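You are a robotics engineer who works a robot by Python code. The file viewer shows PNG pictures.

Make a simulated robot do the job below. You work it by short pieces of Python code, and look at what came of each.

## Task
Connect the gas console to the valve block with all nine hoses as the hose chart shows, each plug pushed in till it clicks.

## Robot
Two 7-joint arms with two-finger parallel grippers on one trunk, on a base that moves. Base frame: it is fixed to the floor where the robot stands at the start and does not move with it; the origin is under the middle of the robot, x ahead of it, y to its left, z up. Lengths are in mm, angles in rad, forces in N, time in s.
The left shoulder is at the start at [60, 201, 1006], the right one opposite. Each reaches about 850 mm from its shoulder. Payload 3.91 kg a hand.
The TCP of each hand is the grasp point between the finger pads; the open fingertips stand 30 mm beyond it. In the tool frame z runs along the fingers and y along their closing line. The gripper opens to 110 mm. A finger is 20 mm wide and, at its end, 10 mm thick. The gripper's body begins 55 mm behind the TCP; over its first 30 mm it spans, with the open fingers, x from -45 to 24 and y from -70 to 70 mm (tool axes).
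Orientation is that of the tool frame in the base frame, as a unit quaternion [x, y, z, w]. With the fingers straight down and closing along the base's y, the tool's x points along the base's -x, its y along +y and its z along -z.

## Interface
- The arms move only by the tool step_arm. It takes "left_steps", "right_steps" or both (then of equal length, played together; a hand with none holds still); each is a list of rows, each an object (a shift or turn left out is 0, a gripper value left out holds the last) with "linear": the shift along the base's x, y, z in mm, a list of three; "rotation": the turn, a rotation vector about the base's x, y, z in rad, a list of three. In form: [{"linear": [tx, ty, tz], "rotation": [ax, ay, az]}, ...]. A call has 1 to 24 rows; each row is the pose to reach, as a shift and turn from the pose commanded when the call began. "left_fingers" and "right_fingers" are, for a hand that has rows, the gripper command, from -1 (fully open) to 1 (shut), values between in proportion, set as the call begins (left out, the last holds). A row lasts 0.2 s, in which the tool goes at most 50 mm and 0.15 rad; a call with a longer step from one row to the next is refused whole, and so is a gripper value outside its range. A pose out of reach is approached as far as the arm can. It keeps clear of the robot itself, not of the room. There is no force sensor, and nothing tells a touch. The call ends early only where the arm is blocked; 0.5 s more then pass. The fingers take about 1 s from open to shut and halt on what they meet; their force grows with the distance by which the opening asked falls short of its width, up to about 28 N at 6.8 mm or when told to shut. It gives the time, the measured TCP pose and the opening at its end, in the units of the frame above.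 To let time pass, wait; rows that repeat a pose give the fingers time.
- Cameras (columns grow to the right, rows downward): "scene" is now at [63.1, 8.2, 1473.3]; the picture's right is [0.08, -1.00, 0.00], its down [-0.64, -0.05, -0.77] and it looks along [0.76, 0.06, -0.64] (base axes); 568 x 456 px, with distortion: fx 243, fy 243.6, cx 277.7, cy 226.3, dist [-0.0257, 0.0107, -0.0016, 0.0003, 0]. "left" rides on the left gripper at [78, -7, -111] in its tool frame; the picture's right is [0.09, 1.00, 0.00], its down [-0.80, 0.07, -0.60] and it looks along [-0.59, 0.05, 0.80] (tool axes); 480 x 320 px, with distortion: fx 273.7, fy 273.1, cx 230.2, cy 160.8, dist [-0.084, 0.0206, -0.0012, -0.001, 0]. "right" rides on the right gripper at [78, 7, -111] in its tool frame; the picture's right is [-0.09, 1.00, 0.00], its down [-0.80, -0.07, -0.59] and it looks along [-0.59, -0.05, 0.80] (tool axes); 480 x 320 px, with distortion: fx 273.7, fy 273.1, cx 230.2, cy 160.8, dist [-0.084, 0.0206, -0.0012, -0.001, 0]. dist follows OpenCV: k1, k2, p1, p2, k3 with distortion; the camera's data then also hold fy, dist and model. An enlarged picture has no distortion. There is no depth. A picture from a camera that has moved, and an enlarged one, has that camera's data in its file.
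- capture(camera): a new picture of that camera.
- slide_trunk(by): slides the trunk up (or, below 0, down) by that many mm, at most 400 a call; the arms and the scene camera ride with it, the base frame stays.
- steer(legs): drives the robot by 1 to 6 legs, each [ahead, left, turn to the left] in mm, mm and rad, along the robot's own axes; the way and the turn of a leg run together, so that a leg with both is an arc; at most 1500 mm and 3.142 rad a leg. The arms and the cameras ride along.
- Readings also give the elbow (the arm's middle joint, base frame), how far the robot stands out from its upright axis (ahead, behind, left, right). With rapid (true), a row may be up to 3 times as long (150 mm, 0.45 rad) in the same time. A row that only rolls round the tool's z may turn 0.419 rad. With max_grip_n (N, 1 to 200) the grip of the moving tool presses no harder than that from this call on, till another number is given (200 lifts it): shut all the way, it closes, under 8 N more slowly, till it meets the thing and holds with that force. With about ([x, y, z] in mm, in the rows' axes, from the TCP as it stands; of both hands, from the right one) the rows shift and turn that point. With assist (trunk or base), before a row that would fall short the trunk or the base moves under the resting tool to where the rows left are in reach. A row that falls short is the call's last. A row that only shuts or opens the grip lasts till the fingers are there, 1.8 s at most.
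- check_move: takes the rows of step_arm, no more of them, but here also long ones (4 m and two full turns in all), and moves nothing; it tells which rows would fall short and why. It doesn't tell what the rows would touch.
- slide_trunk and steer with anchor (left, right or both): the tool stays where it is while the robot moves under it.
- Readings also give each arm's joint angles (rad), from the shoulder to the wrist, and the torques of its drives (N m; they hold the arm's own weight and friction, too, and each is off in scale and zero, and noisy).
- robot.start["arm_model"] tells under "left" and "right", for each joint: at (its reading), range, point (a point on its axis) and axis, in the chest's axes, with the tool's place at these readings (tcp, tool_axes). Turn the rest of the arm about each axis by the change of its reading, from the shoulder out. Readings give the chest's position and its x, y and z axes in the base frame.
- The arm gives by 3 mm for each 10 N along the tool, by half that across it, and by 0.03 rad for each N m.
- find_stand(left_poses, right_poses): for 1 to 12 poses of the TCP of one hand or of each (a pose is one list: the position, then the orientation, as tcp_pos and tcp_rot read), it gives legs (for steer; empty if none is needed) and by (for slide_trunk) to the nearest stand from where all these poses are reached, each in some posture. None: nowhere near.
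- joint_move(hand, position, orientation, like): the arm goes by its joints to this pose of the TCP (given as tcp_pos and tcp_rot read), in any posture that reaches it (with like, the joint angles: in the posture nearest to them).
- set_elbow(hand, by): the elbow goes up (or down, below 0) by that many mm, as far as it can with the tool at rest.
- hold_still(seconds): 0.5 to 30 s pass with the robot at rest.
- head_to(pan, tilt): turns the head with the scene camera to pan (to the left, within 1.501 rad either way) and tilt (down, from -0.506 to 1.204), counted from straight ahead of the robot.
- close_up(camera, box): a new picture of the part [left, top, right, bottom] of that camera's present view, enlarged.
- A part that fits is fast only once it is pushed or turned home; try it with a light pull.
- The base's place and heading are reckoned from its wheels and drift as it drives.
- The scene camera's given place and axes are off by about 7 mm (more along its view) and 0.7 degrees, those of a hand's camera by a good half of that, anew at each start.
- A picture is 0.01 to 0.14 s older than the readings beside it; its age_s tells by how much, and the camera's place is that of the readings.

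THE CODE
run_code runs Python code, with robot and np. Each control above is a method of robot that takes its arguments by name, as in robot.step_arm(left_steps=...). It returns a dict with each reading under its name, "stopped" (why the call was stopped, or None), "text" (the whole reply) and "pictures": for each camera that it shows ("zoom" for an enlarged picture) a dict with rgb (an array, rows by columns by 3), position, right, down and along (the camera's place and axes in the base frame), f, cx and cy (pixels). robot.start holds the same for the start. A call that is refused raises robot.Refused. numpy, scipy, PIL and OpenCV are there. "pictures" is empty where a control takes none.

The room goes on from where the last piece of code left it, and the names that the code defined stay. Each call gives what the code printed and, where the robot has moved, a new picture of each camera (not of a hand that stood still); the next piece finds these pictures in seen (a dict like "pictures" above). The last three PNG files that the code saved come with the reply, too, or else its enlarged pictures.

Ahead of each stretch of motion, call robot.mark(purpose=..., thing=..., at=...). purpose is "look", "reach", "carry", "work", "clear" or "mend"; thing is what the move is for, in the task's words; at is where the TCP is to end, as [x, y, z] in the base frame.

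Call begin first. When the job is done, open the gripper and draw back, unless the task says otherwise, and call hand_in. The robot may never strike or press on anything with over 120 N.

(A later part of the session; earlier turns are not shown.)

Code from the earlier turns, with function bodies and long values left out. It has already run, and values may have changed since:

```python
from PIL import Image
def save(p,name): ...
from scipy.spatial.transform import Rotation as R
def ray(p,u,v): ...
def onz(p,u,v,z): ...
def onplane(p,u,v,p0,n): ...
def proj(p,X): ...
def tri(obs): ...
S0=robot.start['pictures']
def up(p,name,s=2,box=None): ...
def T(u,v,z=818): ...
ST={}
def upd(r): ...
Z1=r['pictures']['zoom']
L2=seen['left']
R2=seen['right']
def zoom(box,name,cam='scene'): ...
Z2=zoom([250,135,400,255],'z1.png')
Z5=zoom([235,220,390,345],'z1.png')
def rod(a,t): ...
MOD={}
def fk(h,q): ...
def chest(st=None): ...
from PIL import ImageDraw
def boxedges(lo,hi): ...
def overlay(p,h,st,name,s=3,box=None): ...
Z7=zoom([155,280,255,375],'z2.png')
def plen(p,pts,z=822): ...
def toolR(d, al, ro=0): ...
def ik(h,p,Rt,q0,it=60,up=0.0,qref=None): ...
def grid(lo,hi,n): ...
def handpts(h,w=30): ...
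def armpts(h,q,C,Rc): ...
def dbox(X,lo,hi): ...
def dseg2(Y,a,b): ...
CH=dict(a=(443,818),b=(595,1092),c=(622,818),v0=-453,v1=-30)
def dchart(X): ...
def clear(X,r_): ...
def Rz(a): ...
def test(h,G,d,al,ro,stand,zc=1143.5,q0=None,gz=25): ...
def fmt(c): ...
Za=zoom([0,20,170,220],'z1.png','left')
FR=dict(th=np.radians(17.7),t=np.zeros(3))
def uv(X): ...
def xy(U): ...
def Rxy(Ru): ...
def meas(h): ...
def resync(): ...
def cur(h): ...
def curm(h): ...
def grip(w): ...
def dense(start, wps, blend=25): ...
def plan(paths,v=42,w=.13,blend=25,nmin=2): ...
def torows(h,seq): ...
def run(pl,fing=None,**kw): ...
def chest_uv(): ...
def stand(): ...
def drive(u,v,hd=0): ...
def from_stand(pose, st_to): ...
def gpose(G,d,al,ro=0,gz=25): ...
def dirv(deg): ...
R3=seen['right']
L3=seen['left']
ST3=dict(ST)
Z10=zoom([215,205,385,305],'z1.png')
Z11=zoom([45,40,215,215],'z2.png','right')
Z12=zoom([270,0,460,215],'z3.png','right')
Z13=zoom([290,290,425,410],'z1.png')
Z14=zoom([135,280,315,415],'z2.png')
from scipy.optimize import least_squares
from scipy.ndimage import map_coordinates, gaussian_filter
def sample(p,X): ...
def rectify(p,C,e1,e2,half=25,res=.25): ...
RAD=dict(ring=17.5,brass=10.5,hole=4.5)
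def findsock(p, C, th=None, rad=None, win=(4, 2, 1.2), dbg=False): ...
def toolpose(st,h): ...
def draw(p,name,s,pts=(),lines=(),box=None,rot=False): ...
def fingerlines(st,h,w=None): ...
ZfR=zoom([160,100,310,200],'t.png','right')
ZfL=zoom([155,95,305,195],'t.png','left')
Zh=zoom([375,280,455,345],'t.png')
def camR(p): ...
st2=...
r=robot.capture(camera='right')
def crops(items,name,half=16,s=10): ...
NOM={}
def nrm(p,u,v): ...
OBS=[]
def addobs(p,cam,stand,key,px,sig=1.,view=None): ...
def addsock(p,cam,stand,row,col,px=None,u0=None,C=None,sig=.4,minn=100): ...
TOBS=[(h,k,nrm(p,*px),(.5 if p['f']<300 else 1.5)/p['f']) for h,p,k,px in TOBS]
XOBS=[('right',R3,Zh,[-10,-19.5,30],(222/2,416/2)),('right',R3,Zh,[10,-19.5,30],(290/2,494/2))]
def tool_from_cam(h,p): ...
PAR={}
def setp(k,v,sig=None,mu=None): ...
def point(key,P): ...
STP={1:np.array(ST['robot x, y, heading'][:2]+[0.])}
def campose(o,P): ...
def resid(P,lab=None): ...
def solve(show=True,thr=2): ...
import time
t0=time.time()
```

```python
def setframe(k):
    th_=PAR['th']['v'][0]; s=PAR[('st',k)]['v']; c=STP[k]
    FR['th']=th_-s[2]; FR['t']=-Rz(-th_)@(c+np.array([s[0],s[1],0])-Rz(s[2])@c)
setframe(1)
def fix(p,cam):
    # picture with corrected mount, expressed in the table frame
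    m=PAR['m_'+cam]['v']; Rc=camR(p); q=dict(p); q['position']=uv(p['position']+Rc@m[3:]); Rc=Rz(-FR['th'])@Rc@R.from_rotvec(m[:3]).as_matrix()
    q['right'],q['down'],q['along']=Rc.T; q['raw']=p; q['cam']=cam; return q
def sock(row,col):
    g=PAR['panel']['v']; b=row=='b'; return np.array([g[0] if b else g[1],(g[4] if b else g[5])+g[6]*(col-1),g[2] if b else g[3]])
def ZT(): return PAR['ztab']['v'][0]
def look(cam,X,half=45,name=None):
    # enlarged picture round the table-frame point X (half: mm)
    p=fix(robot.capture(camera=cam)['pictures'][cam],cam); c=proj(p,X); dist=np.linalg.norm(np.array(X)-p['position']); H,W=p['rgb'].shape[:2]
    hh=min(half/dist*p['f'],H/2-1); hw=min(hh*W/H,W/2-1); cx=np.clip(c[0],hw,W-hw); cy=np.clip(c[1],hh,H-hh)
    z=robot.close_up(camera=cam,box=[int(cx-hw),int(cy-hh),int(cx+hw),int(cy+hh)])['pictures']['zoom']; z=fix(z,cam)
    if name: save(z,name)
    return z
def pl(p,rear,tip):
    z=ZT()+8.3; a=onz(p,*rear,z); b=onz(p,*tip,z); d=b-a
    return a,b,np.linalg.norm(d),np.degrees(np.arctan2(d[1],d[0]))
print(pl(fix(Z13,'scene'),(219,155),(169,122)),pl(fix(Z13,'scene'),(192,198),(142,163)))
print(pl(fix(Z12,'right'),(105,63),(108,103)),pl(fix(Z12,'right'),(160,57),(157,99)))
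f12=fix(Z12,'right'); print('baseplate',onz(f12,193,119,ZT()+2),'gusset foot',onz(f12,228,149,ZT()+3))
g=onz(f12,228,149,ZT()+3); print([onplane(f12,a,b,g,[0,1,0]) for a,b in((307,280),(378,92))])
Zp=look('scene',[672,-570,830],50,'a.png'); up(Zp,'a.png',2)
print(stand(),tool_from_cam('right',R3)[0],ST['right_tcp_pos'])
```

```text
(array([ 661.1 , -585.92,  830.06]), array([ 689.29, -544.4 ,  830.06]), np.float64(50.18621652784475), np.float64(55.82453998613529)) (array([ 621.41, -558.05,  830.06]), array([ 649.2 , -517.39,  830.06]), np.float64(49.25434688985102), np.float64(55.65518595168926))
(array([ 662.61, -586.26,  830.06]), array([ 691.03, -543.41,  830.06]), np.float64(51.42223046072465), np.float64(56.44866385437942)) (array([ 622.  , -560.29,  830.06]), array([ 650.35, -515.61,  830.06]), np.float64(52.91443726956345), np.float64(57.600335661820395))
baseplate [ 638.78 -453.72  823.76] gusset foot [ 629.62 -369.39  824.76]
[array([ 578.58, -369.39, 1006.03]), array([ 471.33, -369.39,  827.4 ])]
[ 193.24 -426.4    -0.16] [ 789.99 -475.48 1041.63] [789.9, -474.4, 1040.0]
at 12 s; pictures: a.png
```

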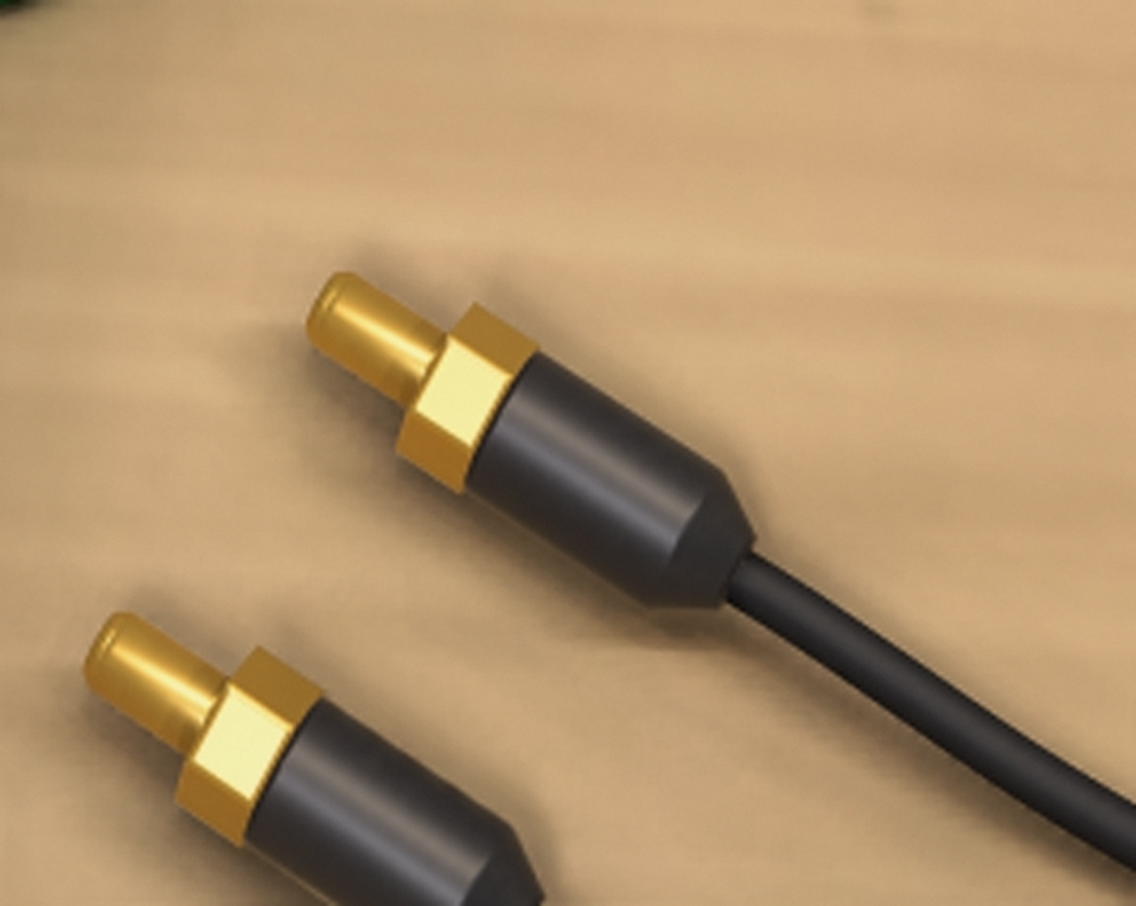

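```python
CH.update(a=(447,822),b=(601,1087),c=(632,822),v0=-453,v1=-29)
def dchart(X):
    Y=X[:,[0,2]]; a,b,c=CH['a'],CH['b'],CH['c']; m=(572,1038)
    d=np.minimum(np.minimum(dseg2(Y,a,b),dseg2(Y,m,c)),dseg2(Y,a,(641,822)))
    def side(p,q_): return (q_[0]-p[0])*(Y[:,1]-p[1])-(q_[1]-p[1])*(Y[:,0]-p[0])
    ins=(side(a,m)<0)&(side(m,c)<0)&(Y[:,1]>818); d=np.where(ins,-d,d)
    dv=np.maximum(CH['v0']-X[:,1],X[:,1]-CH['v1'])
    return np.hypot(np.maximum(d,0),np.maximum(dv,0))+np.minimum(np.maximum(d,dv),0)
def handpts(h):
    s=-7 if h=='left' else 7
    L=[np.c_[grid([-24,-64,-105],[24,64,-55],[3,7,3]),np.zeros(63)],np.c_[grid([-45,-18,-100],[-30,18,-62],[2,3,3]),np.zeros(18)],
       [[0,0,-125,42],[0,0,-150,46],[0,0,-175,54],[0,0,-205,52],[86,s,-122,26],[60,s,-120,16]]]
    return np.vstack(L)
PLUGGED=[]
def clear(X,r_):
    g=PAR['panel']['v']; ub,uc,zb,zc=g[:4]; vl,vr=-148,-712
    o=dict(chart=(dchart(X)-r_).min(),
      con=(np.minimum(np.minimum(dbox(X,[uc,vr,930],[1045,vl,1150]),dbox(X,[ub,vr,818],[1045,vl,935])),np.minimum(dbox(X,[uc-12,vr+50,zc+55],[900,vl-50,zc+130]),dbox(X,[935,vr+50,1150],[1045,vl-50,1235])))-r_).min(),
      table=(X[:,2]-ZT()-r_).min(), wall=(1042-X[:,0]-r_).min())
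    if PLUGGED: o['plugs']=min((dbox(X,sock(*k)-[38,10,10],sock(*k)+[0,10,10])-r_).min() for k in PLUGGED)
    return o
def sim(pl_,verbose=False,st=None,q0=None):
    # follows the rows with my own IK from the present posture; least clearances
    C,Rc=chest_uv()
    if st is not None: C=np.array([st[0]+2,st[1],C[2]]); Rc=Rz(np.radians(st[2]))
    Q={h:np.array(ST[h+'_joint angles']) if q0 is None else q0[h] for h in('left','right')}; best={}; N=len(next(iter(pl_.values())))
    for i in range(N):
        PT={}
        for h in Q:
            if h in pl_:
                p,Rm=pl_[h][i]; Q[h],e=ik(h,Rc.T@(p-C),Rc.T@Rm,Q[h],it=16,up=.04)
            else: e=0
            PT[h]=armpts(h,Q[h],C,Rc)
            if h in pl_:
                c=clear(*PT[h]); c['ik']=-e; rng=MOD[h]['rng']; c['lim']=100*np.minimum(Q[h]-rng[:,0],rng[:,1]-Q[h]).min()
                for k,v in c.items():
                    if v<best.get((h,k),(1e9,))[0]: best[(h,k)]=(v,i)
        (X1,r1),(X2,r2)=PT['left'],PT['right']; v=(np.linalg.norm(X1[:,None]-X2[None],axis=2)-r1[:,None]-r2[None]).min()
        if v<best.get(('both','arms'),(1e9,))[0]: best[('both','arms')]=(v,i)
    print(N,'rows:',' '.join(f'{h[0]}.{k}={v:.0f}@{i}' for (h,k),(v,i) in best.items()))
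    return Q
def check(pl_):
    N=len(next(iter(pl_.values()))); k=int(np.ceil(N/24)); ix=list(range(N-1,-1,-k))[::-1]
    t=robot.check_move(**{h+'_steps':torows(h,[s[i] for i in ix]) for h,s in pl_.items()})['text']; print(t); return 'every row is in reach' in t
SG=-22.  # grasp centre along the plug, from the nut's front
def gtool(al,h_=7.3):
    a=np.radians(al); d=np.array([-np.cos(a),0,np.sin(a)]); upv=np.array([-np.sin(a),0,-np.cos(a)])
    ahead=20*np.cos(a)-13.1
    return np.array([10,0,30.])+ahead*d+h_*upv
def gp(N,d,al,ro=0,gt=None):
    # tool pose for a plug whose nut front is at N and that points along d
    Rt=toolR(d,al,ro); d=np.array(d,float)/np.linalg.norm(d); return np.array(N,float)+SG*d-Rt@(gtool(al) if gt is None else gt),Rt
def back(pose,s,up=0): return pose[0]-s*pose[1][:,2]+[0,0,up],pose[1]
def mark(purpose,thing,p): robot.mark(purpose=purpose,thing=thing,at=[float(round(a,1)) for a in xy(p)])
d=dirv(56); N0=np.array([690,-544,ZT()+8.3])-14*d
g=gp(N0,d,28); pl_=plan({'right':[back(g,38)]}); sim(pl_)
if check(pl_):
    mark('reach','black air hose, plug for valve block G',g[0]); r=run(pl_)
    Zq=look('right',N0-10*d,35,'a.png'); up(Zq,'a.png',2.5)
    print(uv(tool_from_cam('right',Zq['raw'])[0])-cur('right')[0])
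```

```text
6 rows: r.chart=112@5 r.con=119@5 r.table=103@5 r.wall=337@5 r.ik=-0@2 r.lim=57@1 b.arms=293@0
every row is in reach
right tcp [ 653.94 -598.81  886.  ] err [-0.47 -2.04 -1.5 ] [-0.12 -0.04  0.02] w 38.1 q [ 0.23  0.79  0.03  1.98  0.67  0.15 -1.89] t 14.1
[ 0.34 -1.51  0.06]
at 14 s; pictures: scene, right, a.png
```

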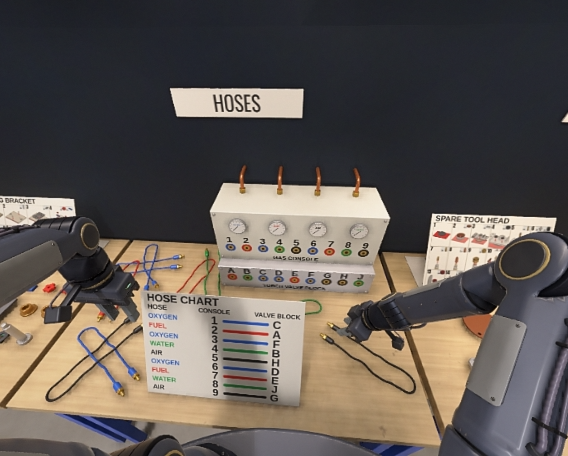

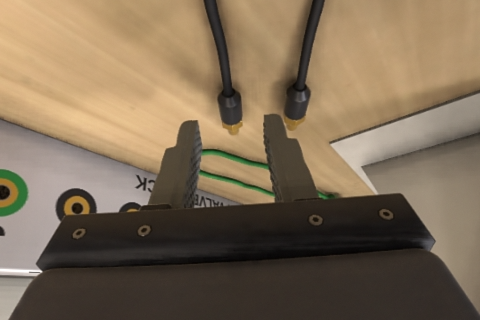

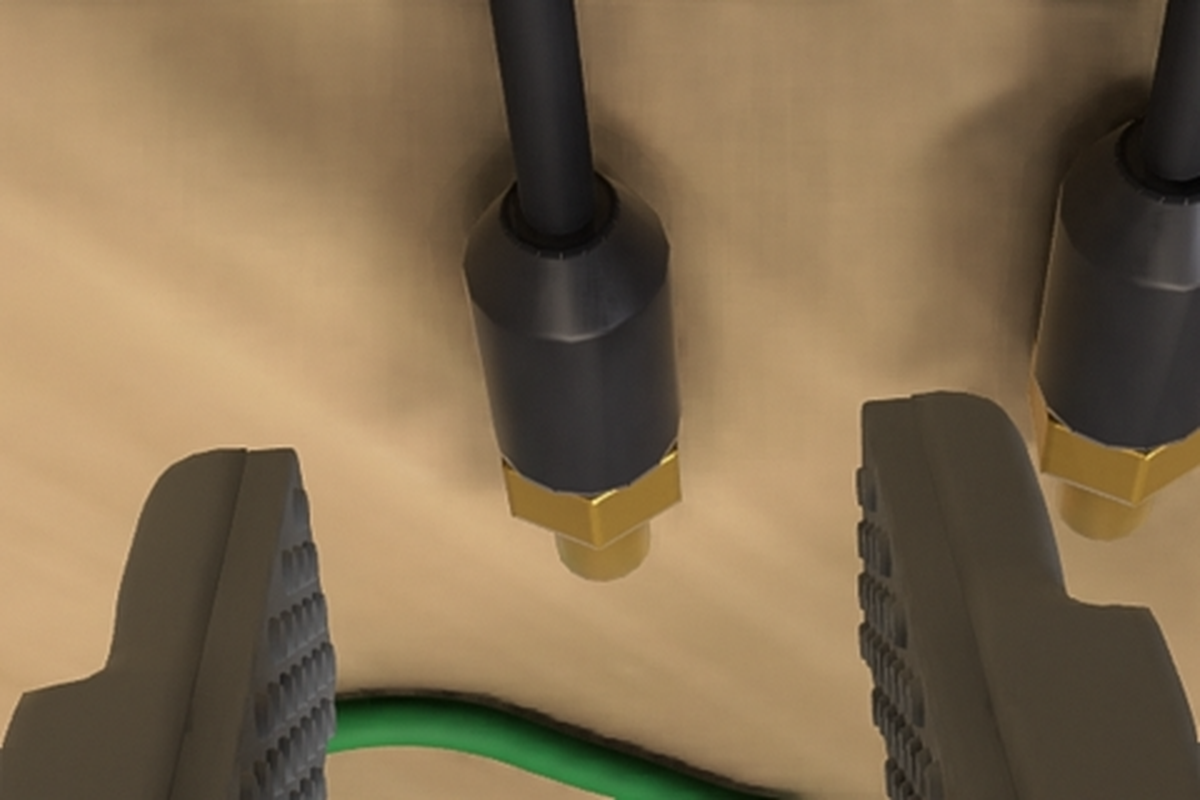

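```python
from scipy.spatial import ConvexHull
DIM=dict(rs=8.9,rt=4.5,Lt=14.5,Ln=8.,Ls=30.,Lc=37.,rc=4.8,Rn=10.2,ch=1.0)
def frame(x):
    # x: N(3), yaw, pitch(up), roll
    return np.array(x[:3]),Rz(x[3])@rod(np.array([0,1.,0]),-x[4])@rod(np.array([1.,0,0]),x[5])
def parts(D):
    t=np.linspace(0,2*np.pi,48,endpoint=False); t6=np.pi/2+np.arange(6)*np.pi/3
    c=lambda s,r,t=t: np.stack([np.full(len(t),s),r*np.cos(t),r*np.sin(t)],1)
    return dict(sleeve=np.vstack([c(-D['Ln'],D['rs']),c(-D['Ls'],D['rs']),c(-D['Lc'],D['rc'])]),nut=np.vstack([c(0,D['Rn'],t6),c(-D['Ln'],D['Rn'],t6)]),
      tip=np.vstack([c(0,D['rt']),c(D['Lt']-D['ch'],D['rt']),c(D['Lt'],D['rt']-D['ch'])]))
def contour(p,x,D,step=.6,occ=None):
    N,Rp=frame(x); V=parts(D); H={}
    for k,v in V.items():
        q=proj(p,v@Rp.T+N); H[k]=(q,ConvexHull(q))
    behind=(p['position']-N)@Rp[:,0]<-4; order=['sleeve','nut','tip'] if behind else ['tip','nut','sleeve']
    sc_=p['f']/((N-p['position'])@p['along']); out=[]
    for i,k in enumerate(order):
        q,h=H[k]; vs=h.vertices; acc=0
        for a,b in zip(vs,np.roll(vs,-1)):
            L=np.linalg.norm(q[b]-q[a]); e=(q[b]-q[a])/max(L,1e-9); n=np.array([e[1],-e[0]])
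            while acc<L:
                t=acc/L; px=q[a]+(q[b]-q[a])*t; acc+=step*sc_
                if any((H[j][1].equations[:,:2]@px+H[j][1].equations[:,2]).max()<.6*sc_ for j in order[:i]): continue
                if k=='sleeve' and (V[k][a,0]*(1-t)+V[k][b,0]*t)<-D['Lc']+1.5: continue
                if k=='nut' and (H['tip'][1].equations[:,:2]@px+H['tip'][1].equations[:,2]).max()<0 and not behind: continue
                if occ is not None and any((o[:,:2]@px+o[:,2]).max()<.5*sc_ for o in occ): continue
                out.append((k,a,b,t,px,n))
            acc-=L
    return out,sc_
def edges(p,con,sc_,win):
    if 'sm' not in p: p['sm']=gaussian_filter(p['rgb'].astype(float),(.8,.8,0))
    im=p['sm']; px=np.array([c[4] for c in con]); n=np.array([c[5] for c in con]); w=max(win*sc_,2.); s=np.arange(-w-1,w+1.01,.25)
    Q=px[:,None]+n[:,None]*s[None,:,None]
    I=np.stack([map_coordinates(im[...,c],[Q[...,1],Q[...,0]],order=1,cval=np.nan) for c in range(3)],-1)
    g=np.linalg.norm(np.gradient(gaussian_filter(I,(0,2,0)),axis=1),axis=-1)*4; g=np.nan_to_num(g)[:,4:-4]; s=s[4:-4]
    k=(g*np.exp(-.5*(s/w)**2)).argmax(1); m=g[np.arange(len(k)),k]; ok=(m>3)&(k>0)&(k<len(s)-1)
    return px+n*s[k][:,None],ok
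def fitplug(views,x0,sig,D=None,free=(),wins=(2.5,1.5,.9,.6),occ=None,mu=None,extra=None):
    D=dict(D or DIM); x=np.array(x0,float); mu=np.array(x0 if mu is None else mu,float); sig=np.array(sig,float); D0=dict(D)
    for wn in wins:
        E=[]
        for j,p in enumerate(views):
            con,sc_=contour(p,x,D,occ=occ and occ[j]); 
            if len(con)<5: continue
            e,ok=edges(p,con,sc_,wn); con=[c for c,o in zip(con,ok) if o]
            off=dict(sleeve=0,nut=144,tip=156)
            E.append((p,np.array([off[c[0]]+c[1] for c in con]),np.array([off[c[0]]+c[2] for c in con]),np.array([c[3] for c in con])[:,None],np.array([c[5] for c in con]),e[ok],sc_))
        def f(y,raw=False):
            Dd=dict(D); Dd.update(zip(free,y[6:])); N,Rp=frame(y); V=parts(Dd); V=np.vstack([V['sleeve'],V['nut'],V['tip']])@Rp.T+N
            r=np.concatenate([((proj(p,V[a]*(1-t)+V[b]*t)-e)*n).sum(1)/sc_/max(.25,1./sc_) for p,a,b,t,n,e,sc_ in E])
            if raw: return r
            r=np.sign(r)*np.sqrt(np.log1p(r*r))*.5
            return np.r_[r,(y[:6]-mu)/sig,[(y[6+i]-D0[k])/2 for i,k in enumerate(free)],extra(y) if extra else []]
        s=least_squares(f,np.r_[x,[D[k] for k in free]],x_scale=np.r_[1,1,1,.03,.03,.1,np.ones(len(free))]); x=s.x[:6]; D.update(zip(free,s.x[6:]))
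    r=f(s.x,True); sd=np.sqrt(np.diag(np.linalg.pinv(s.jac.T@s.jac)))
    return dict(x=x,D=D,inl=int((np.abs(r)<1).sum()),n=len(r),cost=s.cost,sd=sd,N=x[:3],d=frame(x)[1][:,0])
def show(p,fits,name=None,s=2,pts=(),rot=False):
    im=draw(p,None,s,pts=pts); d=ImageDraw.Draw(im)
    for f in fits:
        for c in contour(p,f['x'],f['D'])[0]:
            x,y=(c[4]+.5)*s; d.ellipse([x-1,y-1,x+1,y+1],fill='cyan')
    if rot: im=im.rotate(180)
    if name: im.save(name)
    return im
def pf(f): return f"N {f['x'][:3]} yaw/pitch/roll {np.degrees(f['x'][3:])} inl {f['inl']}/{f['n']} sd {f['sd'][:3]} {np.degrees(f['sd'][3:5])}"
x0=np.r_[N0,np.radians(56),0,0]
f1=fitplug([Zp],x0,[5,5,.01,.1,.02,.3],free=('rs','rt','Lt','Ln','Ls','Lc','Rn','rc')); print(pf(f1),{k:round(float(v),2) for k,v in f1['D'].items()})
f2=fitplug([Zq],f1['x'],[5,5,.01,.1,.02,.3],D=f1['D'],free=('rs','rt','Lt','Ln','Ls','Lc','Rn','rc')); print(pf(f2),{k:round(float(v),2) for k,v in f2['D'].items()})
show(Zp,[f1],'a.png'); show(Zq,[f2],'b.png',2.5)
```

```text
N [ 681.86 -555.39  830.06] yaw/pitch/roll [56.43  0.06  0.49] inl 240/251 sd [0.09 0.13 0.01] [0.54 0.92] {'rs': 8.13, 'rt': 4.48, 'Lt': 14.11, 'Ln': 7.82, 'Ls': 29.79, 'Lc': 36.42, 'rc': 3.89, 'Rn': 8.95, 'ch': 1.0}
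N [ 682.99 -557.4   830.06] yaw/pitch/roll [56.28  0.21 -0.38] inl 176/188 sd [0.2  0.28 0.01] [0.24 1.04] {'rs': 8.14, 'rt': 4.52, 'Lt': 13.96, 'Ln': 7.76, 'Ls': 29.71, 'Lc': 36.29, 'rc': 3.69, 'Rn': 8.91, 'ch': 1.0}
at 14 s; pictures: a.png, b.png
```

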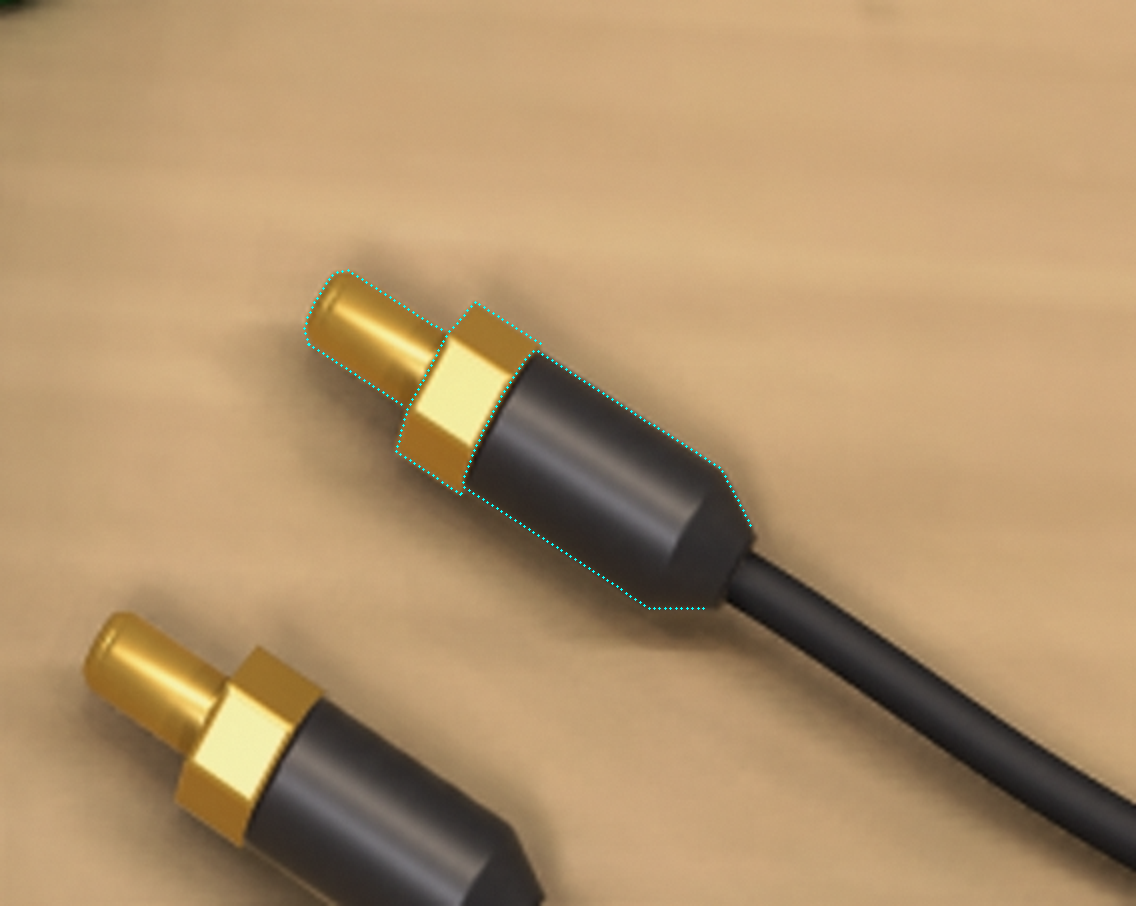

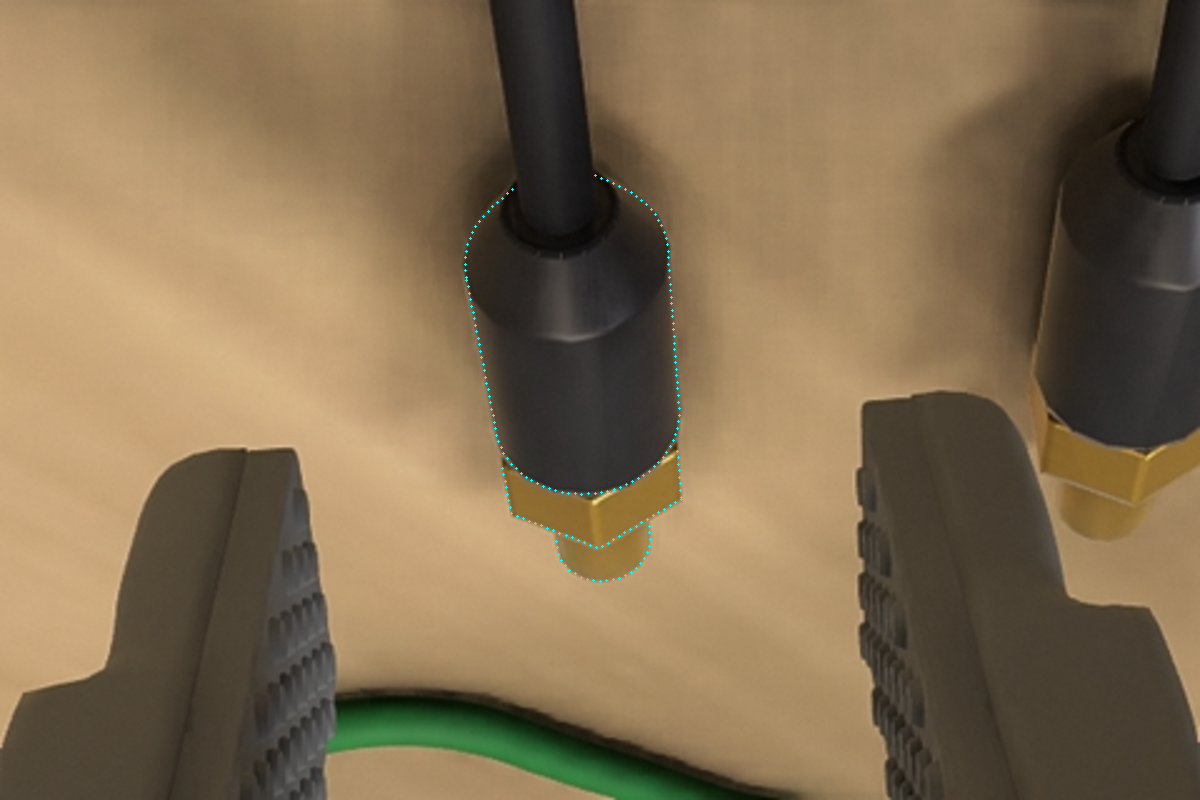

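```python
DIM.update(rs=8.2,rt=4.5,Lt=14.,Ln=7.85,Ls=29.9,Lc=36.5,rc=3.8,Rn=9.,ch=1.)
SSIG=[5,5,.01,.1,.01,.3]
def fsock(p,row,col,C=None):
    s=findsock(p,sock(row,col) if C is None else C,th=0.); return s
RAD.update(ring=17.7,brass=10.9)
def addfix(p,stand,key,X,sig=.6): addobs(p['raw'],p['cam'],stand,key,proj(p,X),sig)
fZ12=fix(Z12,'right')
for key,Nn in(('p_n1',N0),('p_n2',np.array([649.7,-516.5,830])-14*d)):
    for p in(Zp,fZ12,Zq):
        if key=='p_n2' and p is not fZ12: p=look(p['cam'],Nn-10*d,35)
        f=fitplug([p],np.r_[Nn,np.radians(56),0,0],SSIG); print(key,p['cam'],pf(f)); 
        if f['inl']>.7*f['n']: addfix(p,1,key,f['N'],1.)
for col in(8,9):
    z=look('right',sock('b',col),35); s=fsock(z,'b',col); print(col,s and (s['X']-sock('b',col),s['n'],s['r']))
    if s and s['n']>100: addfix(z,1,('b',col),s['X'],1.)
P=solve(); setframe(1); print(P['ztab']+P['rplug'])
```

```text
p_n1 scene N [ 681.89 -555.35  830.06] yaw/pitch/roll [56.47  0.09 -0.26] inl 240/250 sd [0.06 0.07 0.01] [0.32 0.49]
p_n1 right N [ 682.13 -557.11  830.06] yaw/pitch/roll [56.29  0.02 -0.04] inl 199/205 sd [0.29 0.32 0.01] [0.77 0.54]
p_n1 right N [ 682.97 -557.42  830.06] yaw/pitch/roll [56.28 -0.01 -0.67] inl 177/191 sd [0.1  0.12 0.01] [0.23 0.34]
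p_n2 scene N [ 641.94 -528.86  830.  ] yaw/pitch/roll [56.4   0.07  2.18] inl 243/252 sd [0.06 0.07 0.01] [0.3  0.49]
p_n2 right N [ 642.26 -530.47  830.  ] yaw/pitch/roll [56.4   0.01  2.97] inl 209/211 sd [0.26 0.32 0.01] [0.73 0.54]
p_n2 right N [ 643.35 -530.9   830.  ] yaw/pitch/roll [56.51 -0.14  1.27] inl 167/193 sd [0.1  0.14 0.01] [0.27 0.34]
8 (array([ 0.  , -0.62,  0.66]), 120, (np.float64(18.051147806658356), np.float64(11.072074885414933)))
9 (array([ 0.  , -0.42,  0.63]), 93, (np.float64(18.106852566092535), np.float64(11.159645423598734)))
cost 15.36907306958841 309
m_scene [0.38 0.01 0.45] [-6.21  3.7   5.51] sd [0.16 0.13 0.08] [1.95 2.29 1.43]
m_left [ 0.06 -0.08  0.15] [1.51 0.42 2.24] sd [0.14 0.11 0.08] [0.25 0.36 0.66]
m_right [0.02 0.28 0.16] [-1.91 -2.9  -8.35] sd [0.1  0.09 0.08] [0.22 0.33 0.72]
th [18.28] [0.15]
panel [ 823.99  864.24  879.58  994.93 -196.27 -196.29  -58.22] [1.53 1.55 0.77 0.75 1.61 1.6  0.11]
ztab [820.7] [0.87]
rplug [8.2] [0.5]
stud [0.78] [0.19]
screw [ 23.42  25.33  46.15 -63.25] [0.88 0.42 0.75 0.85]
('st', 1) [-4.43  5.56] 0.054194210330018235
cTL [ 602.82  -32.08 1085.23] [1.82 1.42 1.89]
cTR [ 598.63 -452.94 1085.27] [2.42 1.37 2.19]
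cBL [451.42 -30.42 823.7 ] [1.21 1.11 2.04]
cBR [ 447.35 -451.59  824.87] [1.45 1.13 1.65]
t_blk [1004.93 -415.93] [2.28 1.89]
[828.91]
at 14 s; pictures: 048_zoom.png, 050_zoom.png, 052_zoom.png
```

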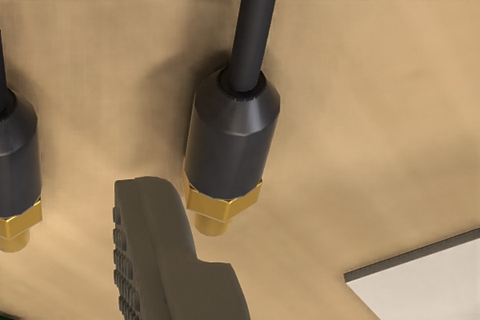

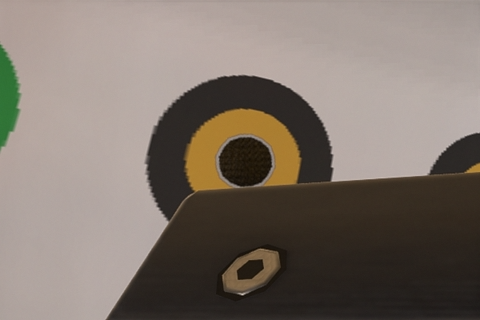

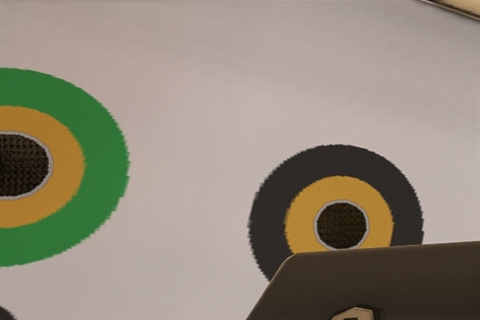

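```python
RAD.update(ring=18.,brass=11.); ZP=829.
def ZT(): return 820.
def gtool(al,h_=7.8):
    a=np.radians(al); d=np.array([-np.cos(a),0,np.sin(a)]); upv=np.array([-np.sin(a),0,-np.cos(a)])
    return np.array([10,0,30.])+(20*np.cos(a)-12.5)*d+h_*upv
SG=-21.
def true(h,p):
    tp,Rt=tool_from_cam(h,p['raw']); return uv(tp),Rz(-FR['th'])@Rt
def tocmd(h,pose,tr):
    # command that brings the true tool (now at tr) to pose
    pc,Rc=cur(h); return pose[0]+pc-tr[0],pose[1]@tr[1].T@Rc
def fingocc(h,p,w):
    tp,Rt=true(h,p); out=[]
    for s in(-1,1):
        out.append(ConvexHull(proj(p,grid([-10,s*(w/2+.3),-40],[10,s*(w/2+12),30],[2,2,2])@Rt.T+tp)).equations)
    return out
def seeplug(h,N,yaw,w=38,name='a.png',sig=None):
    z=look(h,np.array(N)-10*dirv(yaw),38); occ=[fingocc(h,z,w)]
    fs=[fitplug([z],np.r_[np.array(N[:2])+a*dirv(yaw)[:2],ZP,np.radians(yaw),0,ro],sig or [8,8,.3,.15,.03,.5],occ=occ,wins=(4,2.5,1.5,.9,.6)) for ro,a in((0,0),(.5,0),(0,5),(0,-5))]
    f=max(fs,key=lambda f:f['inl']); print(pf(f)); show(z,[f],name,1.5); return z,f
HELD={}
def grasp(h,z,f,al,ro=0):
    yaw=np.degrees(f['x'][3]); g=gp(f['N'],dirv(yaw),al,ro); c=tocmd(h,g,true(h,z))
    pl_=plan({h:[back(c,14),c]},v=20,nmin=3,blend=10); sim(pl_); run(pl_)
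    run({h:[c]},fing={h:1.})
def inhand(h,al,name='b.png',x0=None):
    # the plug's pose in the held hand, from that hand's camera
    p=fix(robot.capture(camera=h)['pictures'][h],h); tp,Rt=true(h,p)
    if x0 is None:
        a=np.radians(al); dt=np.array([-np.cos(a),0,np.sin(a)]); Nt=gtool(al)-SG*dt
    else: Nt,dt=x0
    N=tp+Rt@Nt; d=Rt@dt; z=look(h,N-8*d,33); occ=[fingocc(h,z,16)]
    fs=[fitplug([z],np.r_[N,np.arctan2(d[1],d[0]),np.arcsin(d[2]),ro],[1.5,1.5,1.5,.03,.08,.6],occ=occ) for ro in(0,.35,.7)]
    f=max(fs,key=lambda f:f['inl']); show(z,[f],name,2); Nn=Rt.T@(f['N']-tp); dn=Rt.T@f['d']
    print(pf(f)); print('in hand N',Nn,'was',Nt,'tilt',np.degrees(np.arctan2(dn[2],-dn[0])),'yaw',np.degrees(dn[1]))
    HELD[h]=(Nn,dn); return z,f
z,f=seeplug('right',f2['N'],56.3)
grasp('right',z,f,28)
zi,fi=inhand('right',28)
print(true('right',zi)[0]-cur('right')[0])
```

```text
N [ 683.7  -556.51  828.98] yaw/pitch/roll [56.24  0.35 -0.26] inl 179/190 sd [0.27 0.36 0.26] [0.24 0.43]
4 rows: r.chart=97@3 r.con=107@3 r.table=70@3 r.wall=325@3 r.ik=-0@2 r.lim=69@0 b.arms=293@3
right tcp [ 667.07 -581.68  853.2 ] err [ 1.17 -0.57  0.89] [-0.1  -0.05 -0.35] w 38.1 q [ 0.26  0.92  0.08  1.91  0.66  0.08 -1.9 ] t 15.4
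right tcp [ 666.47 -581.91  851.1 ] err [ 0.57 -0.79 -1.21] [-0.17 -0.02 -0.03] w 15.7 q [ 0.25  0.92  0.08  1.91  0.66  0.09 -1.9 ] t 16.1
N [ 682.66 -556.28  829.33] yaw/pitch/roll [56.03  0.55 -1.64] inl 108/114 sd [0.52 0.71 0.42] [0.37 0.52]
in hand N [-16.3    0.01  34.69] was [-16.76   0.    35.39] tilt 27.443903487267566 yaw -0.2969129470759066
[-0.25 -0.7  -0.  ]
at 16 s; pictures: scene, right, a.png, b.png
```

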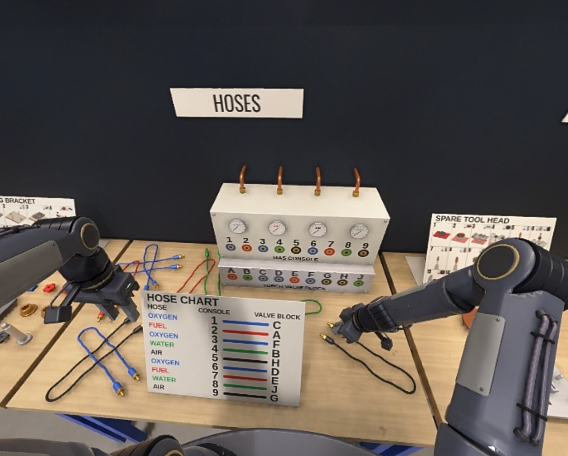

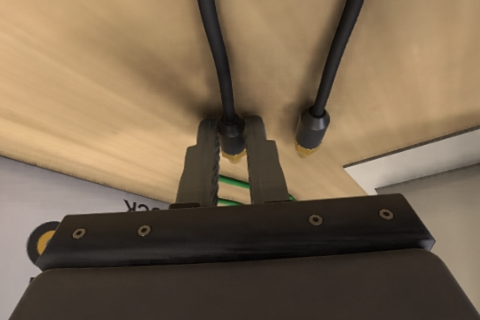

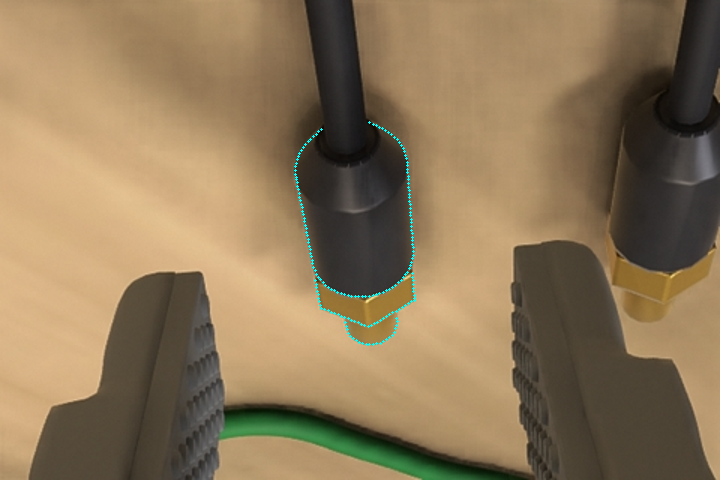

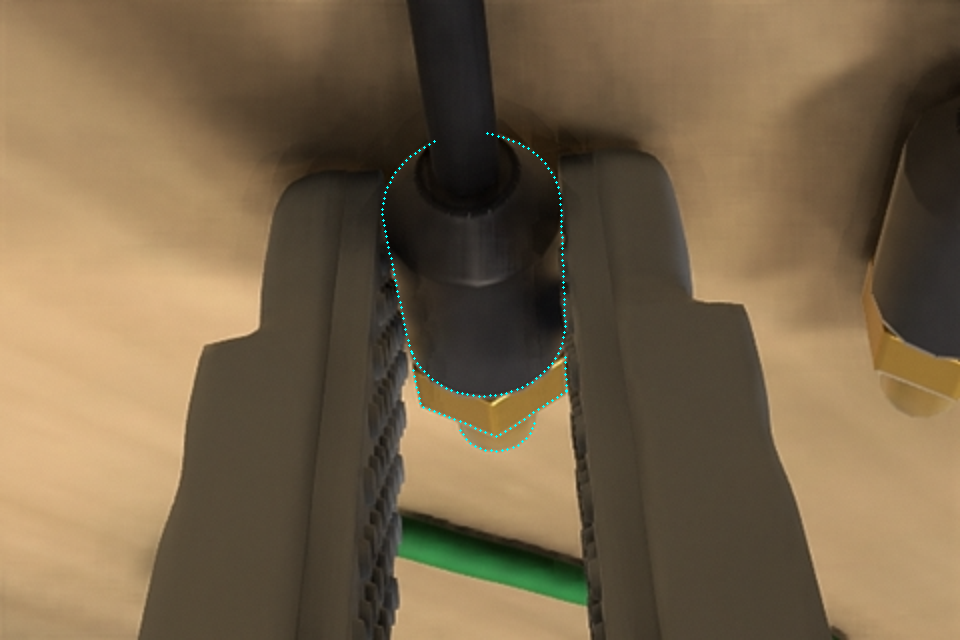

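```python
def hp(h,N,d=(1,0,0),ro=0):
    # tool pose that puts the held plug's nut front at N, pointing along d
    Nt,dt=HELD[h]; dt=np.array([dt[0],0,dt[2]]); al=np.degrees(np.arctan2(dt[2],-dt[0])); Rt=toolR(d,al,ro); return np.array(N,float)-Rt@Nt,Rt
def seesock(h,row,col,cols=None,z=None,off=np.zeros(3),name=None,verbose=True):
    # shift of the panel against its assumed place, from the sockets that the camera sees
    obs=[]; cols=cols or [c for c in(col-2,col-1,col,col+1,col+2) if 1<=c<=9]
    p=fix(robot.capture(camera=h)['pictures'][h],h); H,W=p['rgb'].shape[:2]
    for c in cols:
        rw,c=(c if isinstance(c,tuple) else (row,c))
        if (rw,c) in PLUGGED: continue
        C=sock(rw,c)+off; q=proj(p,C)
        if not(12<q[0]<W-12 and 12<q[1]<(H-12 if h=='scene' else 215)): continue
        zz=look(h,C,26); s=findsock(zz,C,th=0.)
        if s is None: continue
        if verbose: print('  ',rw,c,s['X']-sock(rw,c),s['n'],round(s['rms'],2),np.round(s['r'],2))
        if s['n']>=45: obs.append((zz,rw,c,s))
    def f(t):
        r=[]
        for zz,rw,c,s in obs:
            C=sock(rw,c)+t; o=zz['position']; D=s['pts']-o; X=o+D*((C[0]-o[0])/D[:,0])[:,None]
            r.append((np.linalg.norm(X-C,axis=1)-np.where(s['rr']==0,RAD['ring'],RAD['brass']))/.5)
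        return np.r_[np.concatenate(r),(t-off)/3]
    s=least_squares(f,off,loss='cauchy',f_scale=.7); sd=np.sqrt(np.diag(np.linalg.inv(s.jac.T@s.jac)))
    print('panel shift',s.x,'sd',sd,'n',len(obs)); return s.x,obs
p0=cur('right'); S=sock('b',7); pre=hp('right',S-[26,0,0])
pl_=plan({'right':[(p0[0]+[5,5,45],p0[1]),(pre[0]-[25,0,-8],pre[1]),pre]},v=35); sim(pl_)
if check(pl_):
    mark('carry','black air hose plug to valve block G',hp('right',S)[0]); run(pl_)
    t,obs=seesock('right','b',7)
    zi,fi=inhand('right',28,x0=HELD['right'])
    print('cam-cmd',true('right',zi)[0]-cur('right')[0]); print('tip - socket',fi['N']+14*fi['d']-(S+t))
```

```text
11 rows: r.chart=59@9 r.con=63@10 r.table=86@0 r.wall=263@10 r.ik=-0@8 r.lim=54@9 b.arms=286@9
every row is in reach
right tcp [ 767.38 -546.28  901.5 ] err [-0.16 -0.7  -1.36] [-0.48  0.24 -0.12] w 15.2 q [-0.28  0.98 -0.2   1.69  1.8  -0.25 -1.74] t 18.8
   b 5 [0.   1.18 0.39] 180 0.11 [18.32 11.24]
   b 6 [0.   0.74 0.28] 180 0.1 [18.33 11.24]
   b 7 [0.   0.13 0.57] 86 0.19 [17.87 10.95]
   b 8 [ 0.   -0.16  0.01] 173 0.11 [18.28 11.24]
   b 9 [ 0.   -0.74 -0.1 ] 180 0.1 [18.38 11.27]
panel shift [-1.62  0.31  0.95] sd [0.07 0.03 0.05] n 5
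N [ 796.45 -545.6   880.26] yaw/pitch/roll [-0.29 -0.12 -1.21] inl 102/118 sd [0.87 0.11 0.43] [0.36 0.52]
in hand N [-16.57   0.07  34.74] was [-16.3    0.01  34.69] tilt 27.2918285904014 yaw -0.17509035325865197
cam-cmd [-1.69  0.09  0.74]
tip - socket [-11.92  -0.41  -0.3 ]
at 19 s; pictures: scene, right, b.png
```

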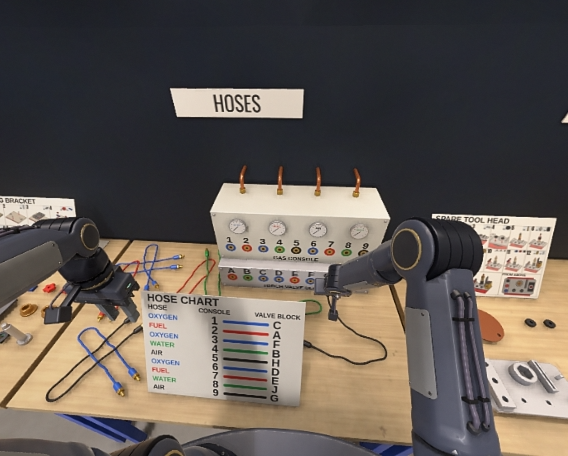

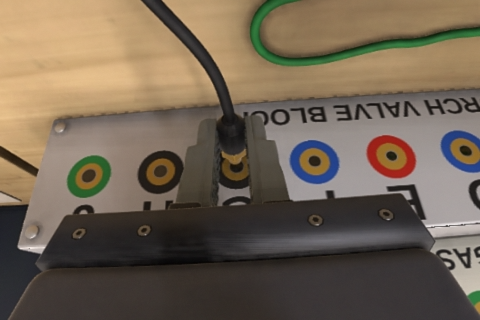

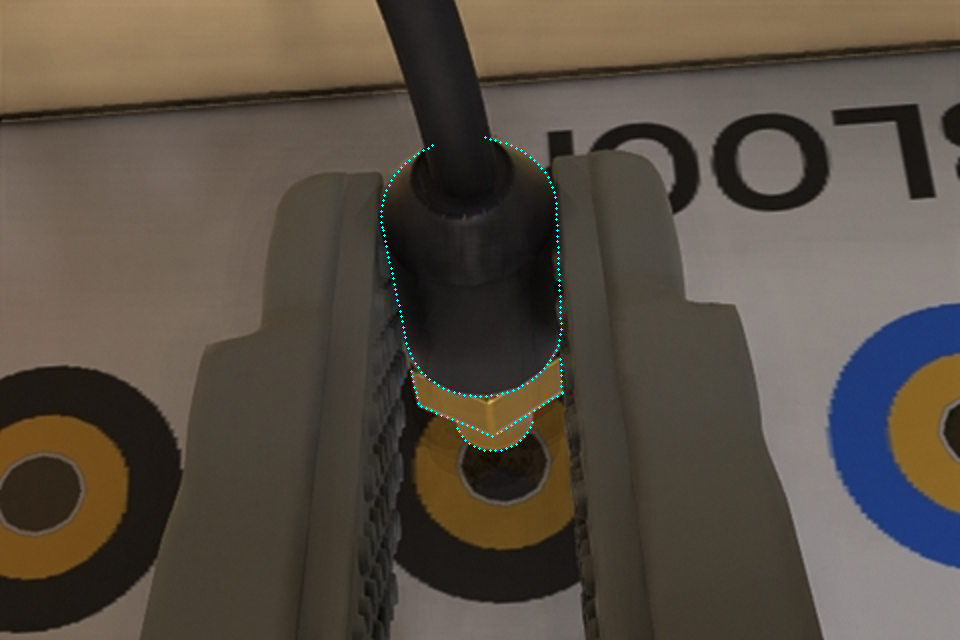

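```python
def shift(h,dl,n=None,v=8,fing=None):
    p,Rm=cur(h); dl=np.array(dl,float); n=n or max(2,int(np.ceil(np.linalg.norm(dl)/v)))
    return run({h:[(p+dl*(i+1)/n,Rm) for i in range(n)]},fing=fing)
def relook(h,row,col,al=28,verbose=False,name='b.png'):
    t,obs=seesock(h,row,col,verbose=verbose); zi,fi=inhand(h,al,x0=HELD[h],name=name); S=sock(row,col)+t
    print('cam-cmd',true(h,zi)[0]-cur(h)[0],'| tip - socket',fi['N']+14*fi['d']-S,'nut - socket',fi['N']-S,'| torques',ST[h+'_joint torques'])
    return fi['N']-S,fi['d'],true(h,zi)[0]-t
mark('work','black air hose plug into valve block G',hp('right',S)[0])
p,Rm=cur('right')
run({'right':[(p+[5,.4,.3],Rm),(p+[10,.4,.3],Rm),(p+[14,.4,.3],Rm),(p+[17,.4,.3],Rm)]})
e=relook('right','b',7); print('true-cmd',e[2]-cur('right')[0])
```

```text
right tcp [ 782.52 -545.37  901.8 ] err [-2.02 -0.19 -1.36] [-0.45  0.46 -0.11] w 15.2 q [-0.22  0.99 -0.12  1.62  1.86 -0.31 -1.86] t 19.8
panel shift [-1.4  -1.25  0.39] sd [0.07 0.04 0.05] n 5
N [ 811.83 -546.78  880.33] yaw/pitch/roll [-0.47 -0.63 -1.11] inl 87/111 sd [0.97 0.14 0.45] [0.47 0.74]
in hand N [-16.31   0.03  34.32] was [-16.57   0.07  34.74] tilt 27.57945735790308 yaw -0.38529007049842456
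cam-cmd [-2.8  -1.46  0.38] | tip - socket [ 3.24 -0.07  0.2 ] nut - socket [-10.76   0.04   0.36] | torques [-6.82, -12.04, 1.08, -6.7, -0.26, 0.32, -0.06]
true-cmd [-1.4  -0.21 -0.02]
at 20 s; pictures: scene, right, b.png
```

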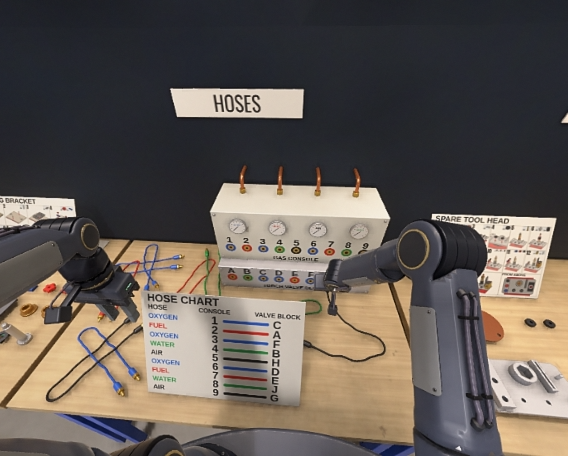

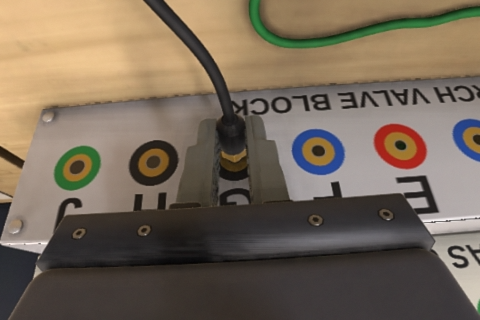

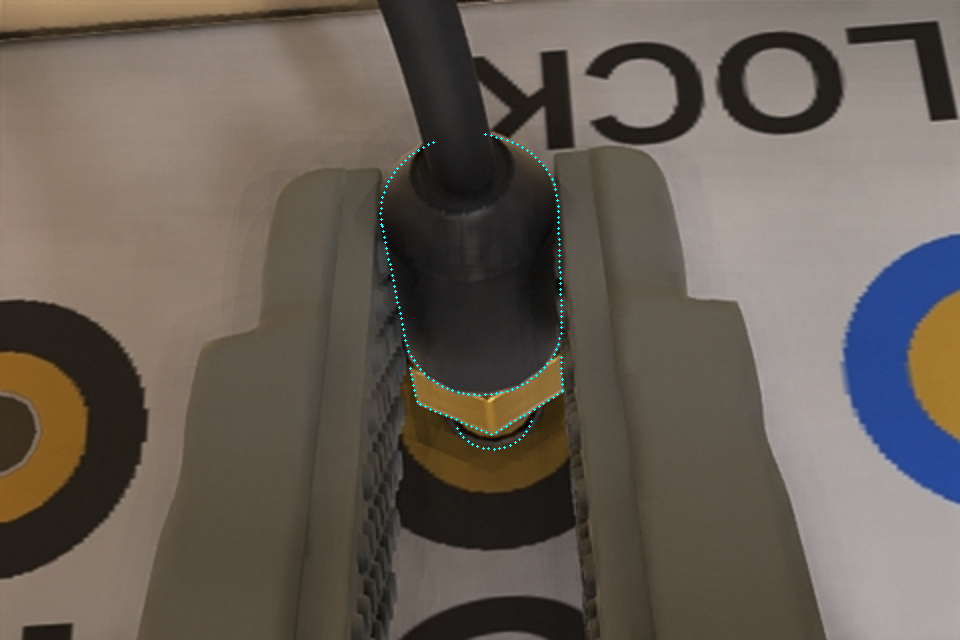

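```python
shift('right',[15,0,0],n=4)
e=relook('right','b',7); print('true-cmd',e[2]-cur('right')[0])
```

```text
right tcp [ 793.49 -544.99  901.4 ] err [-6.05  0.2  -1.76] [-0.6   1.07 -0.05] w 15.3 q [-0.17  1.01 -0.05  1.57  1.92 -0.36 -1.96] t 20.9
panel shift [-0.6  -0.48 -0.17] sd [0.06 0.04 0.05] n 5
N [ 823.34 -546.01  879.18] yaw/pitch/roll [-0.34  2.61 58.61] inl 105/115 sd [0.9  0.14 0.44] [0.47 0.66]
in hand N [-17.37  -0.01  34.81] was [-16.31   0.03  34.32] tilt 23.800181356297664 yaw -0.32708922240952293
cam-cmd [-7.24 -0.6  -0.53] | tip - socket [13.93 -0.04  0.4 ] nut - socket [-0.05  0.04 -0.24] | torques [-7.97, -13.5, 1.58, -12.19, -1.21, 1.56, -0.05]
true-cmd [-6.64 -0.12 -0.36]
at 21 s; pictures: scene, right, b.png
```

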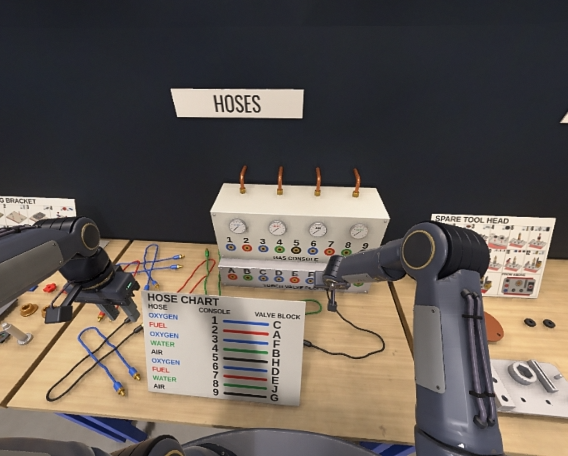

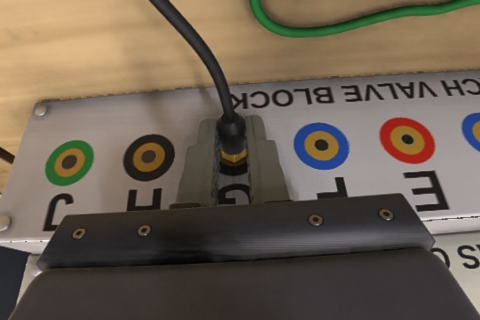

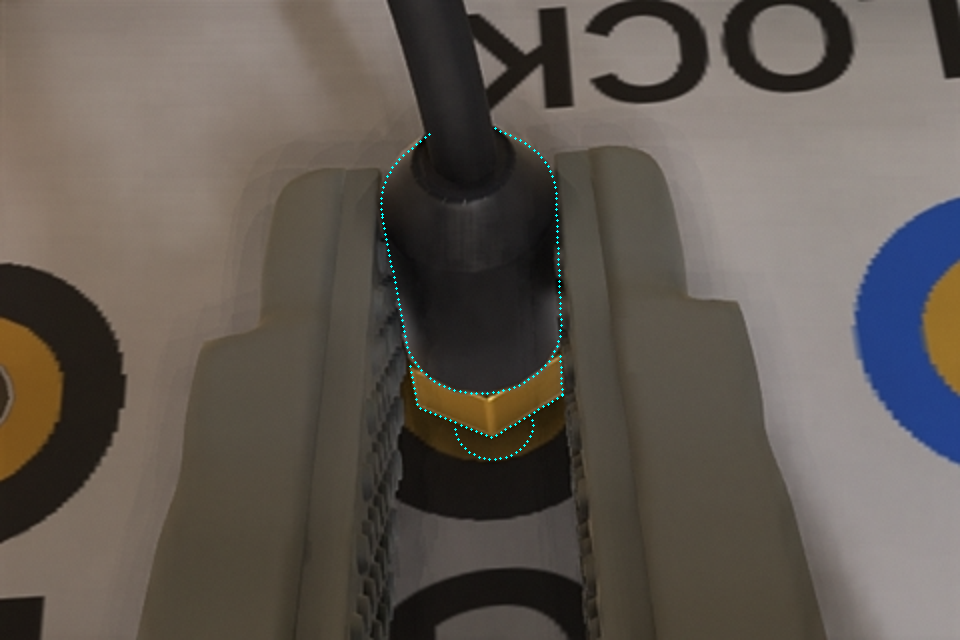

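```python
mark('work','light pull on the plug in valve block G',cur('right')[0]-[9.5,0,0])
shift('right',[-9.5,0,0],n=2)
e=relook('right','b',7); print('true-cmd',e[2]-cur('right')[0])
Zs=look('scene',[640,-500,830],90,'c.png')
```

```text
right tcp [ 793.08 -544.96  901.  ] err [ 3.04  0.23 -2.16] [-0.38  0.33  0.02] w 15.3 q [-0.19  1.   -0.09  1.59  1.88 -0.33 -1.9 ] t 21.8
panel shift [-0.51  0.09  2.61] sd [0.06 0.04 0.05] n 5
N [ 824.06 -545.45  881.65] yaw/pitch/roll [-0.42  3.67 58.48] inl 105/116 sd [0.91 0.14 0.42] [0.47 0.68]
in hand N [-17.89  -0.09  35.44] was [-17.37  -0.01  34.81] tilt 23.470617877801963 yaw -0.4212135330622589
cam-cmd [ 1.94 -0.03  1.87] | tip - socket [14.56 -0.08  0.35] nut - socket [ 0.59  0.02 -0.55] | torques [-8.54, -11.77, 1.71, -2.91, -0.01, -0.03, -0.02]
true-cmd [ 2.45 -0.13 -0.74]
at 22 s; pictures: scene, b.png, c.png
```

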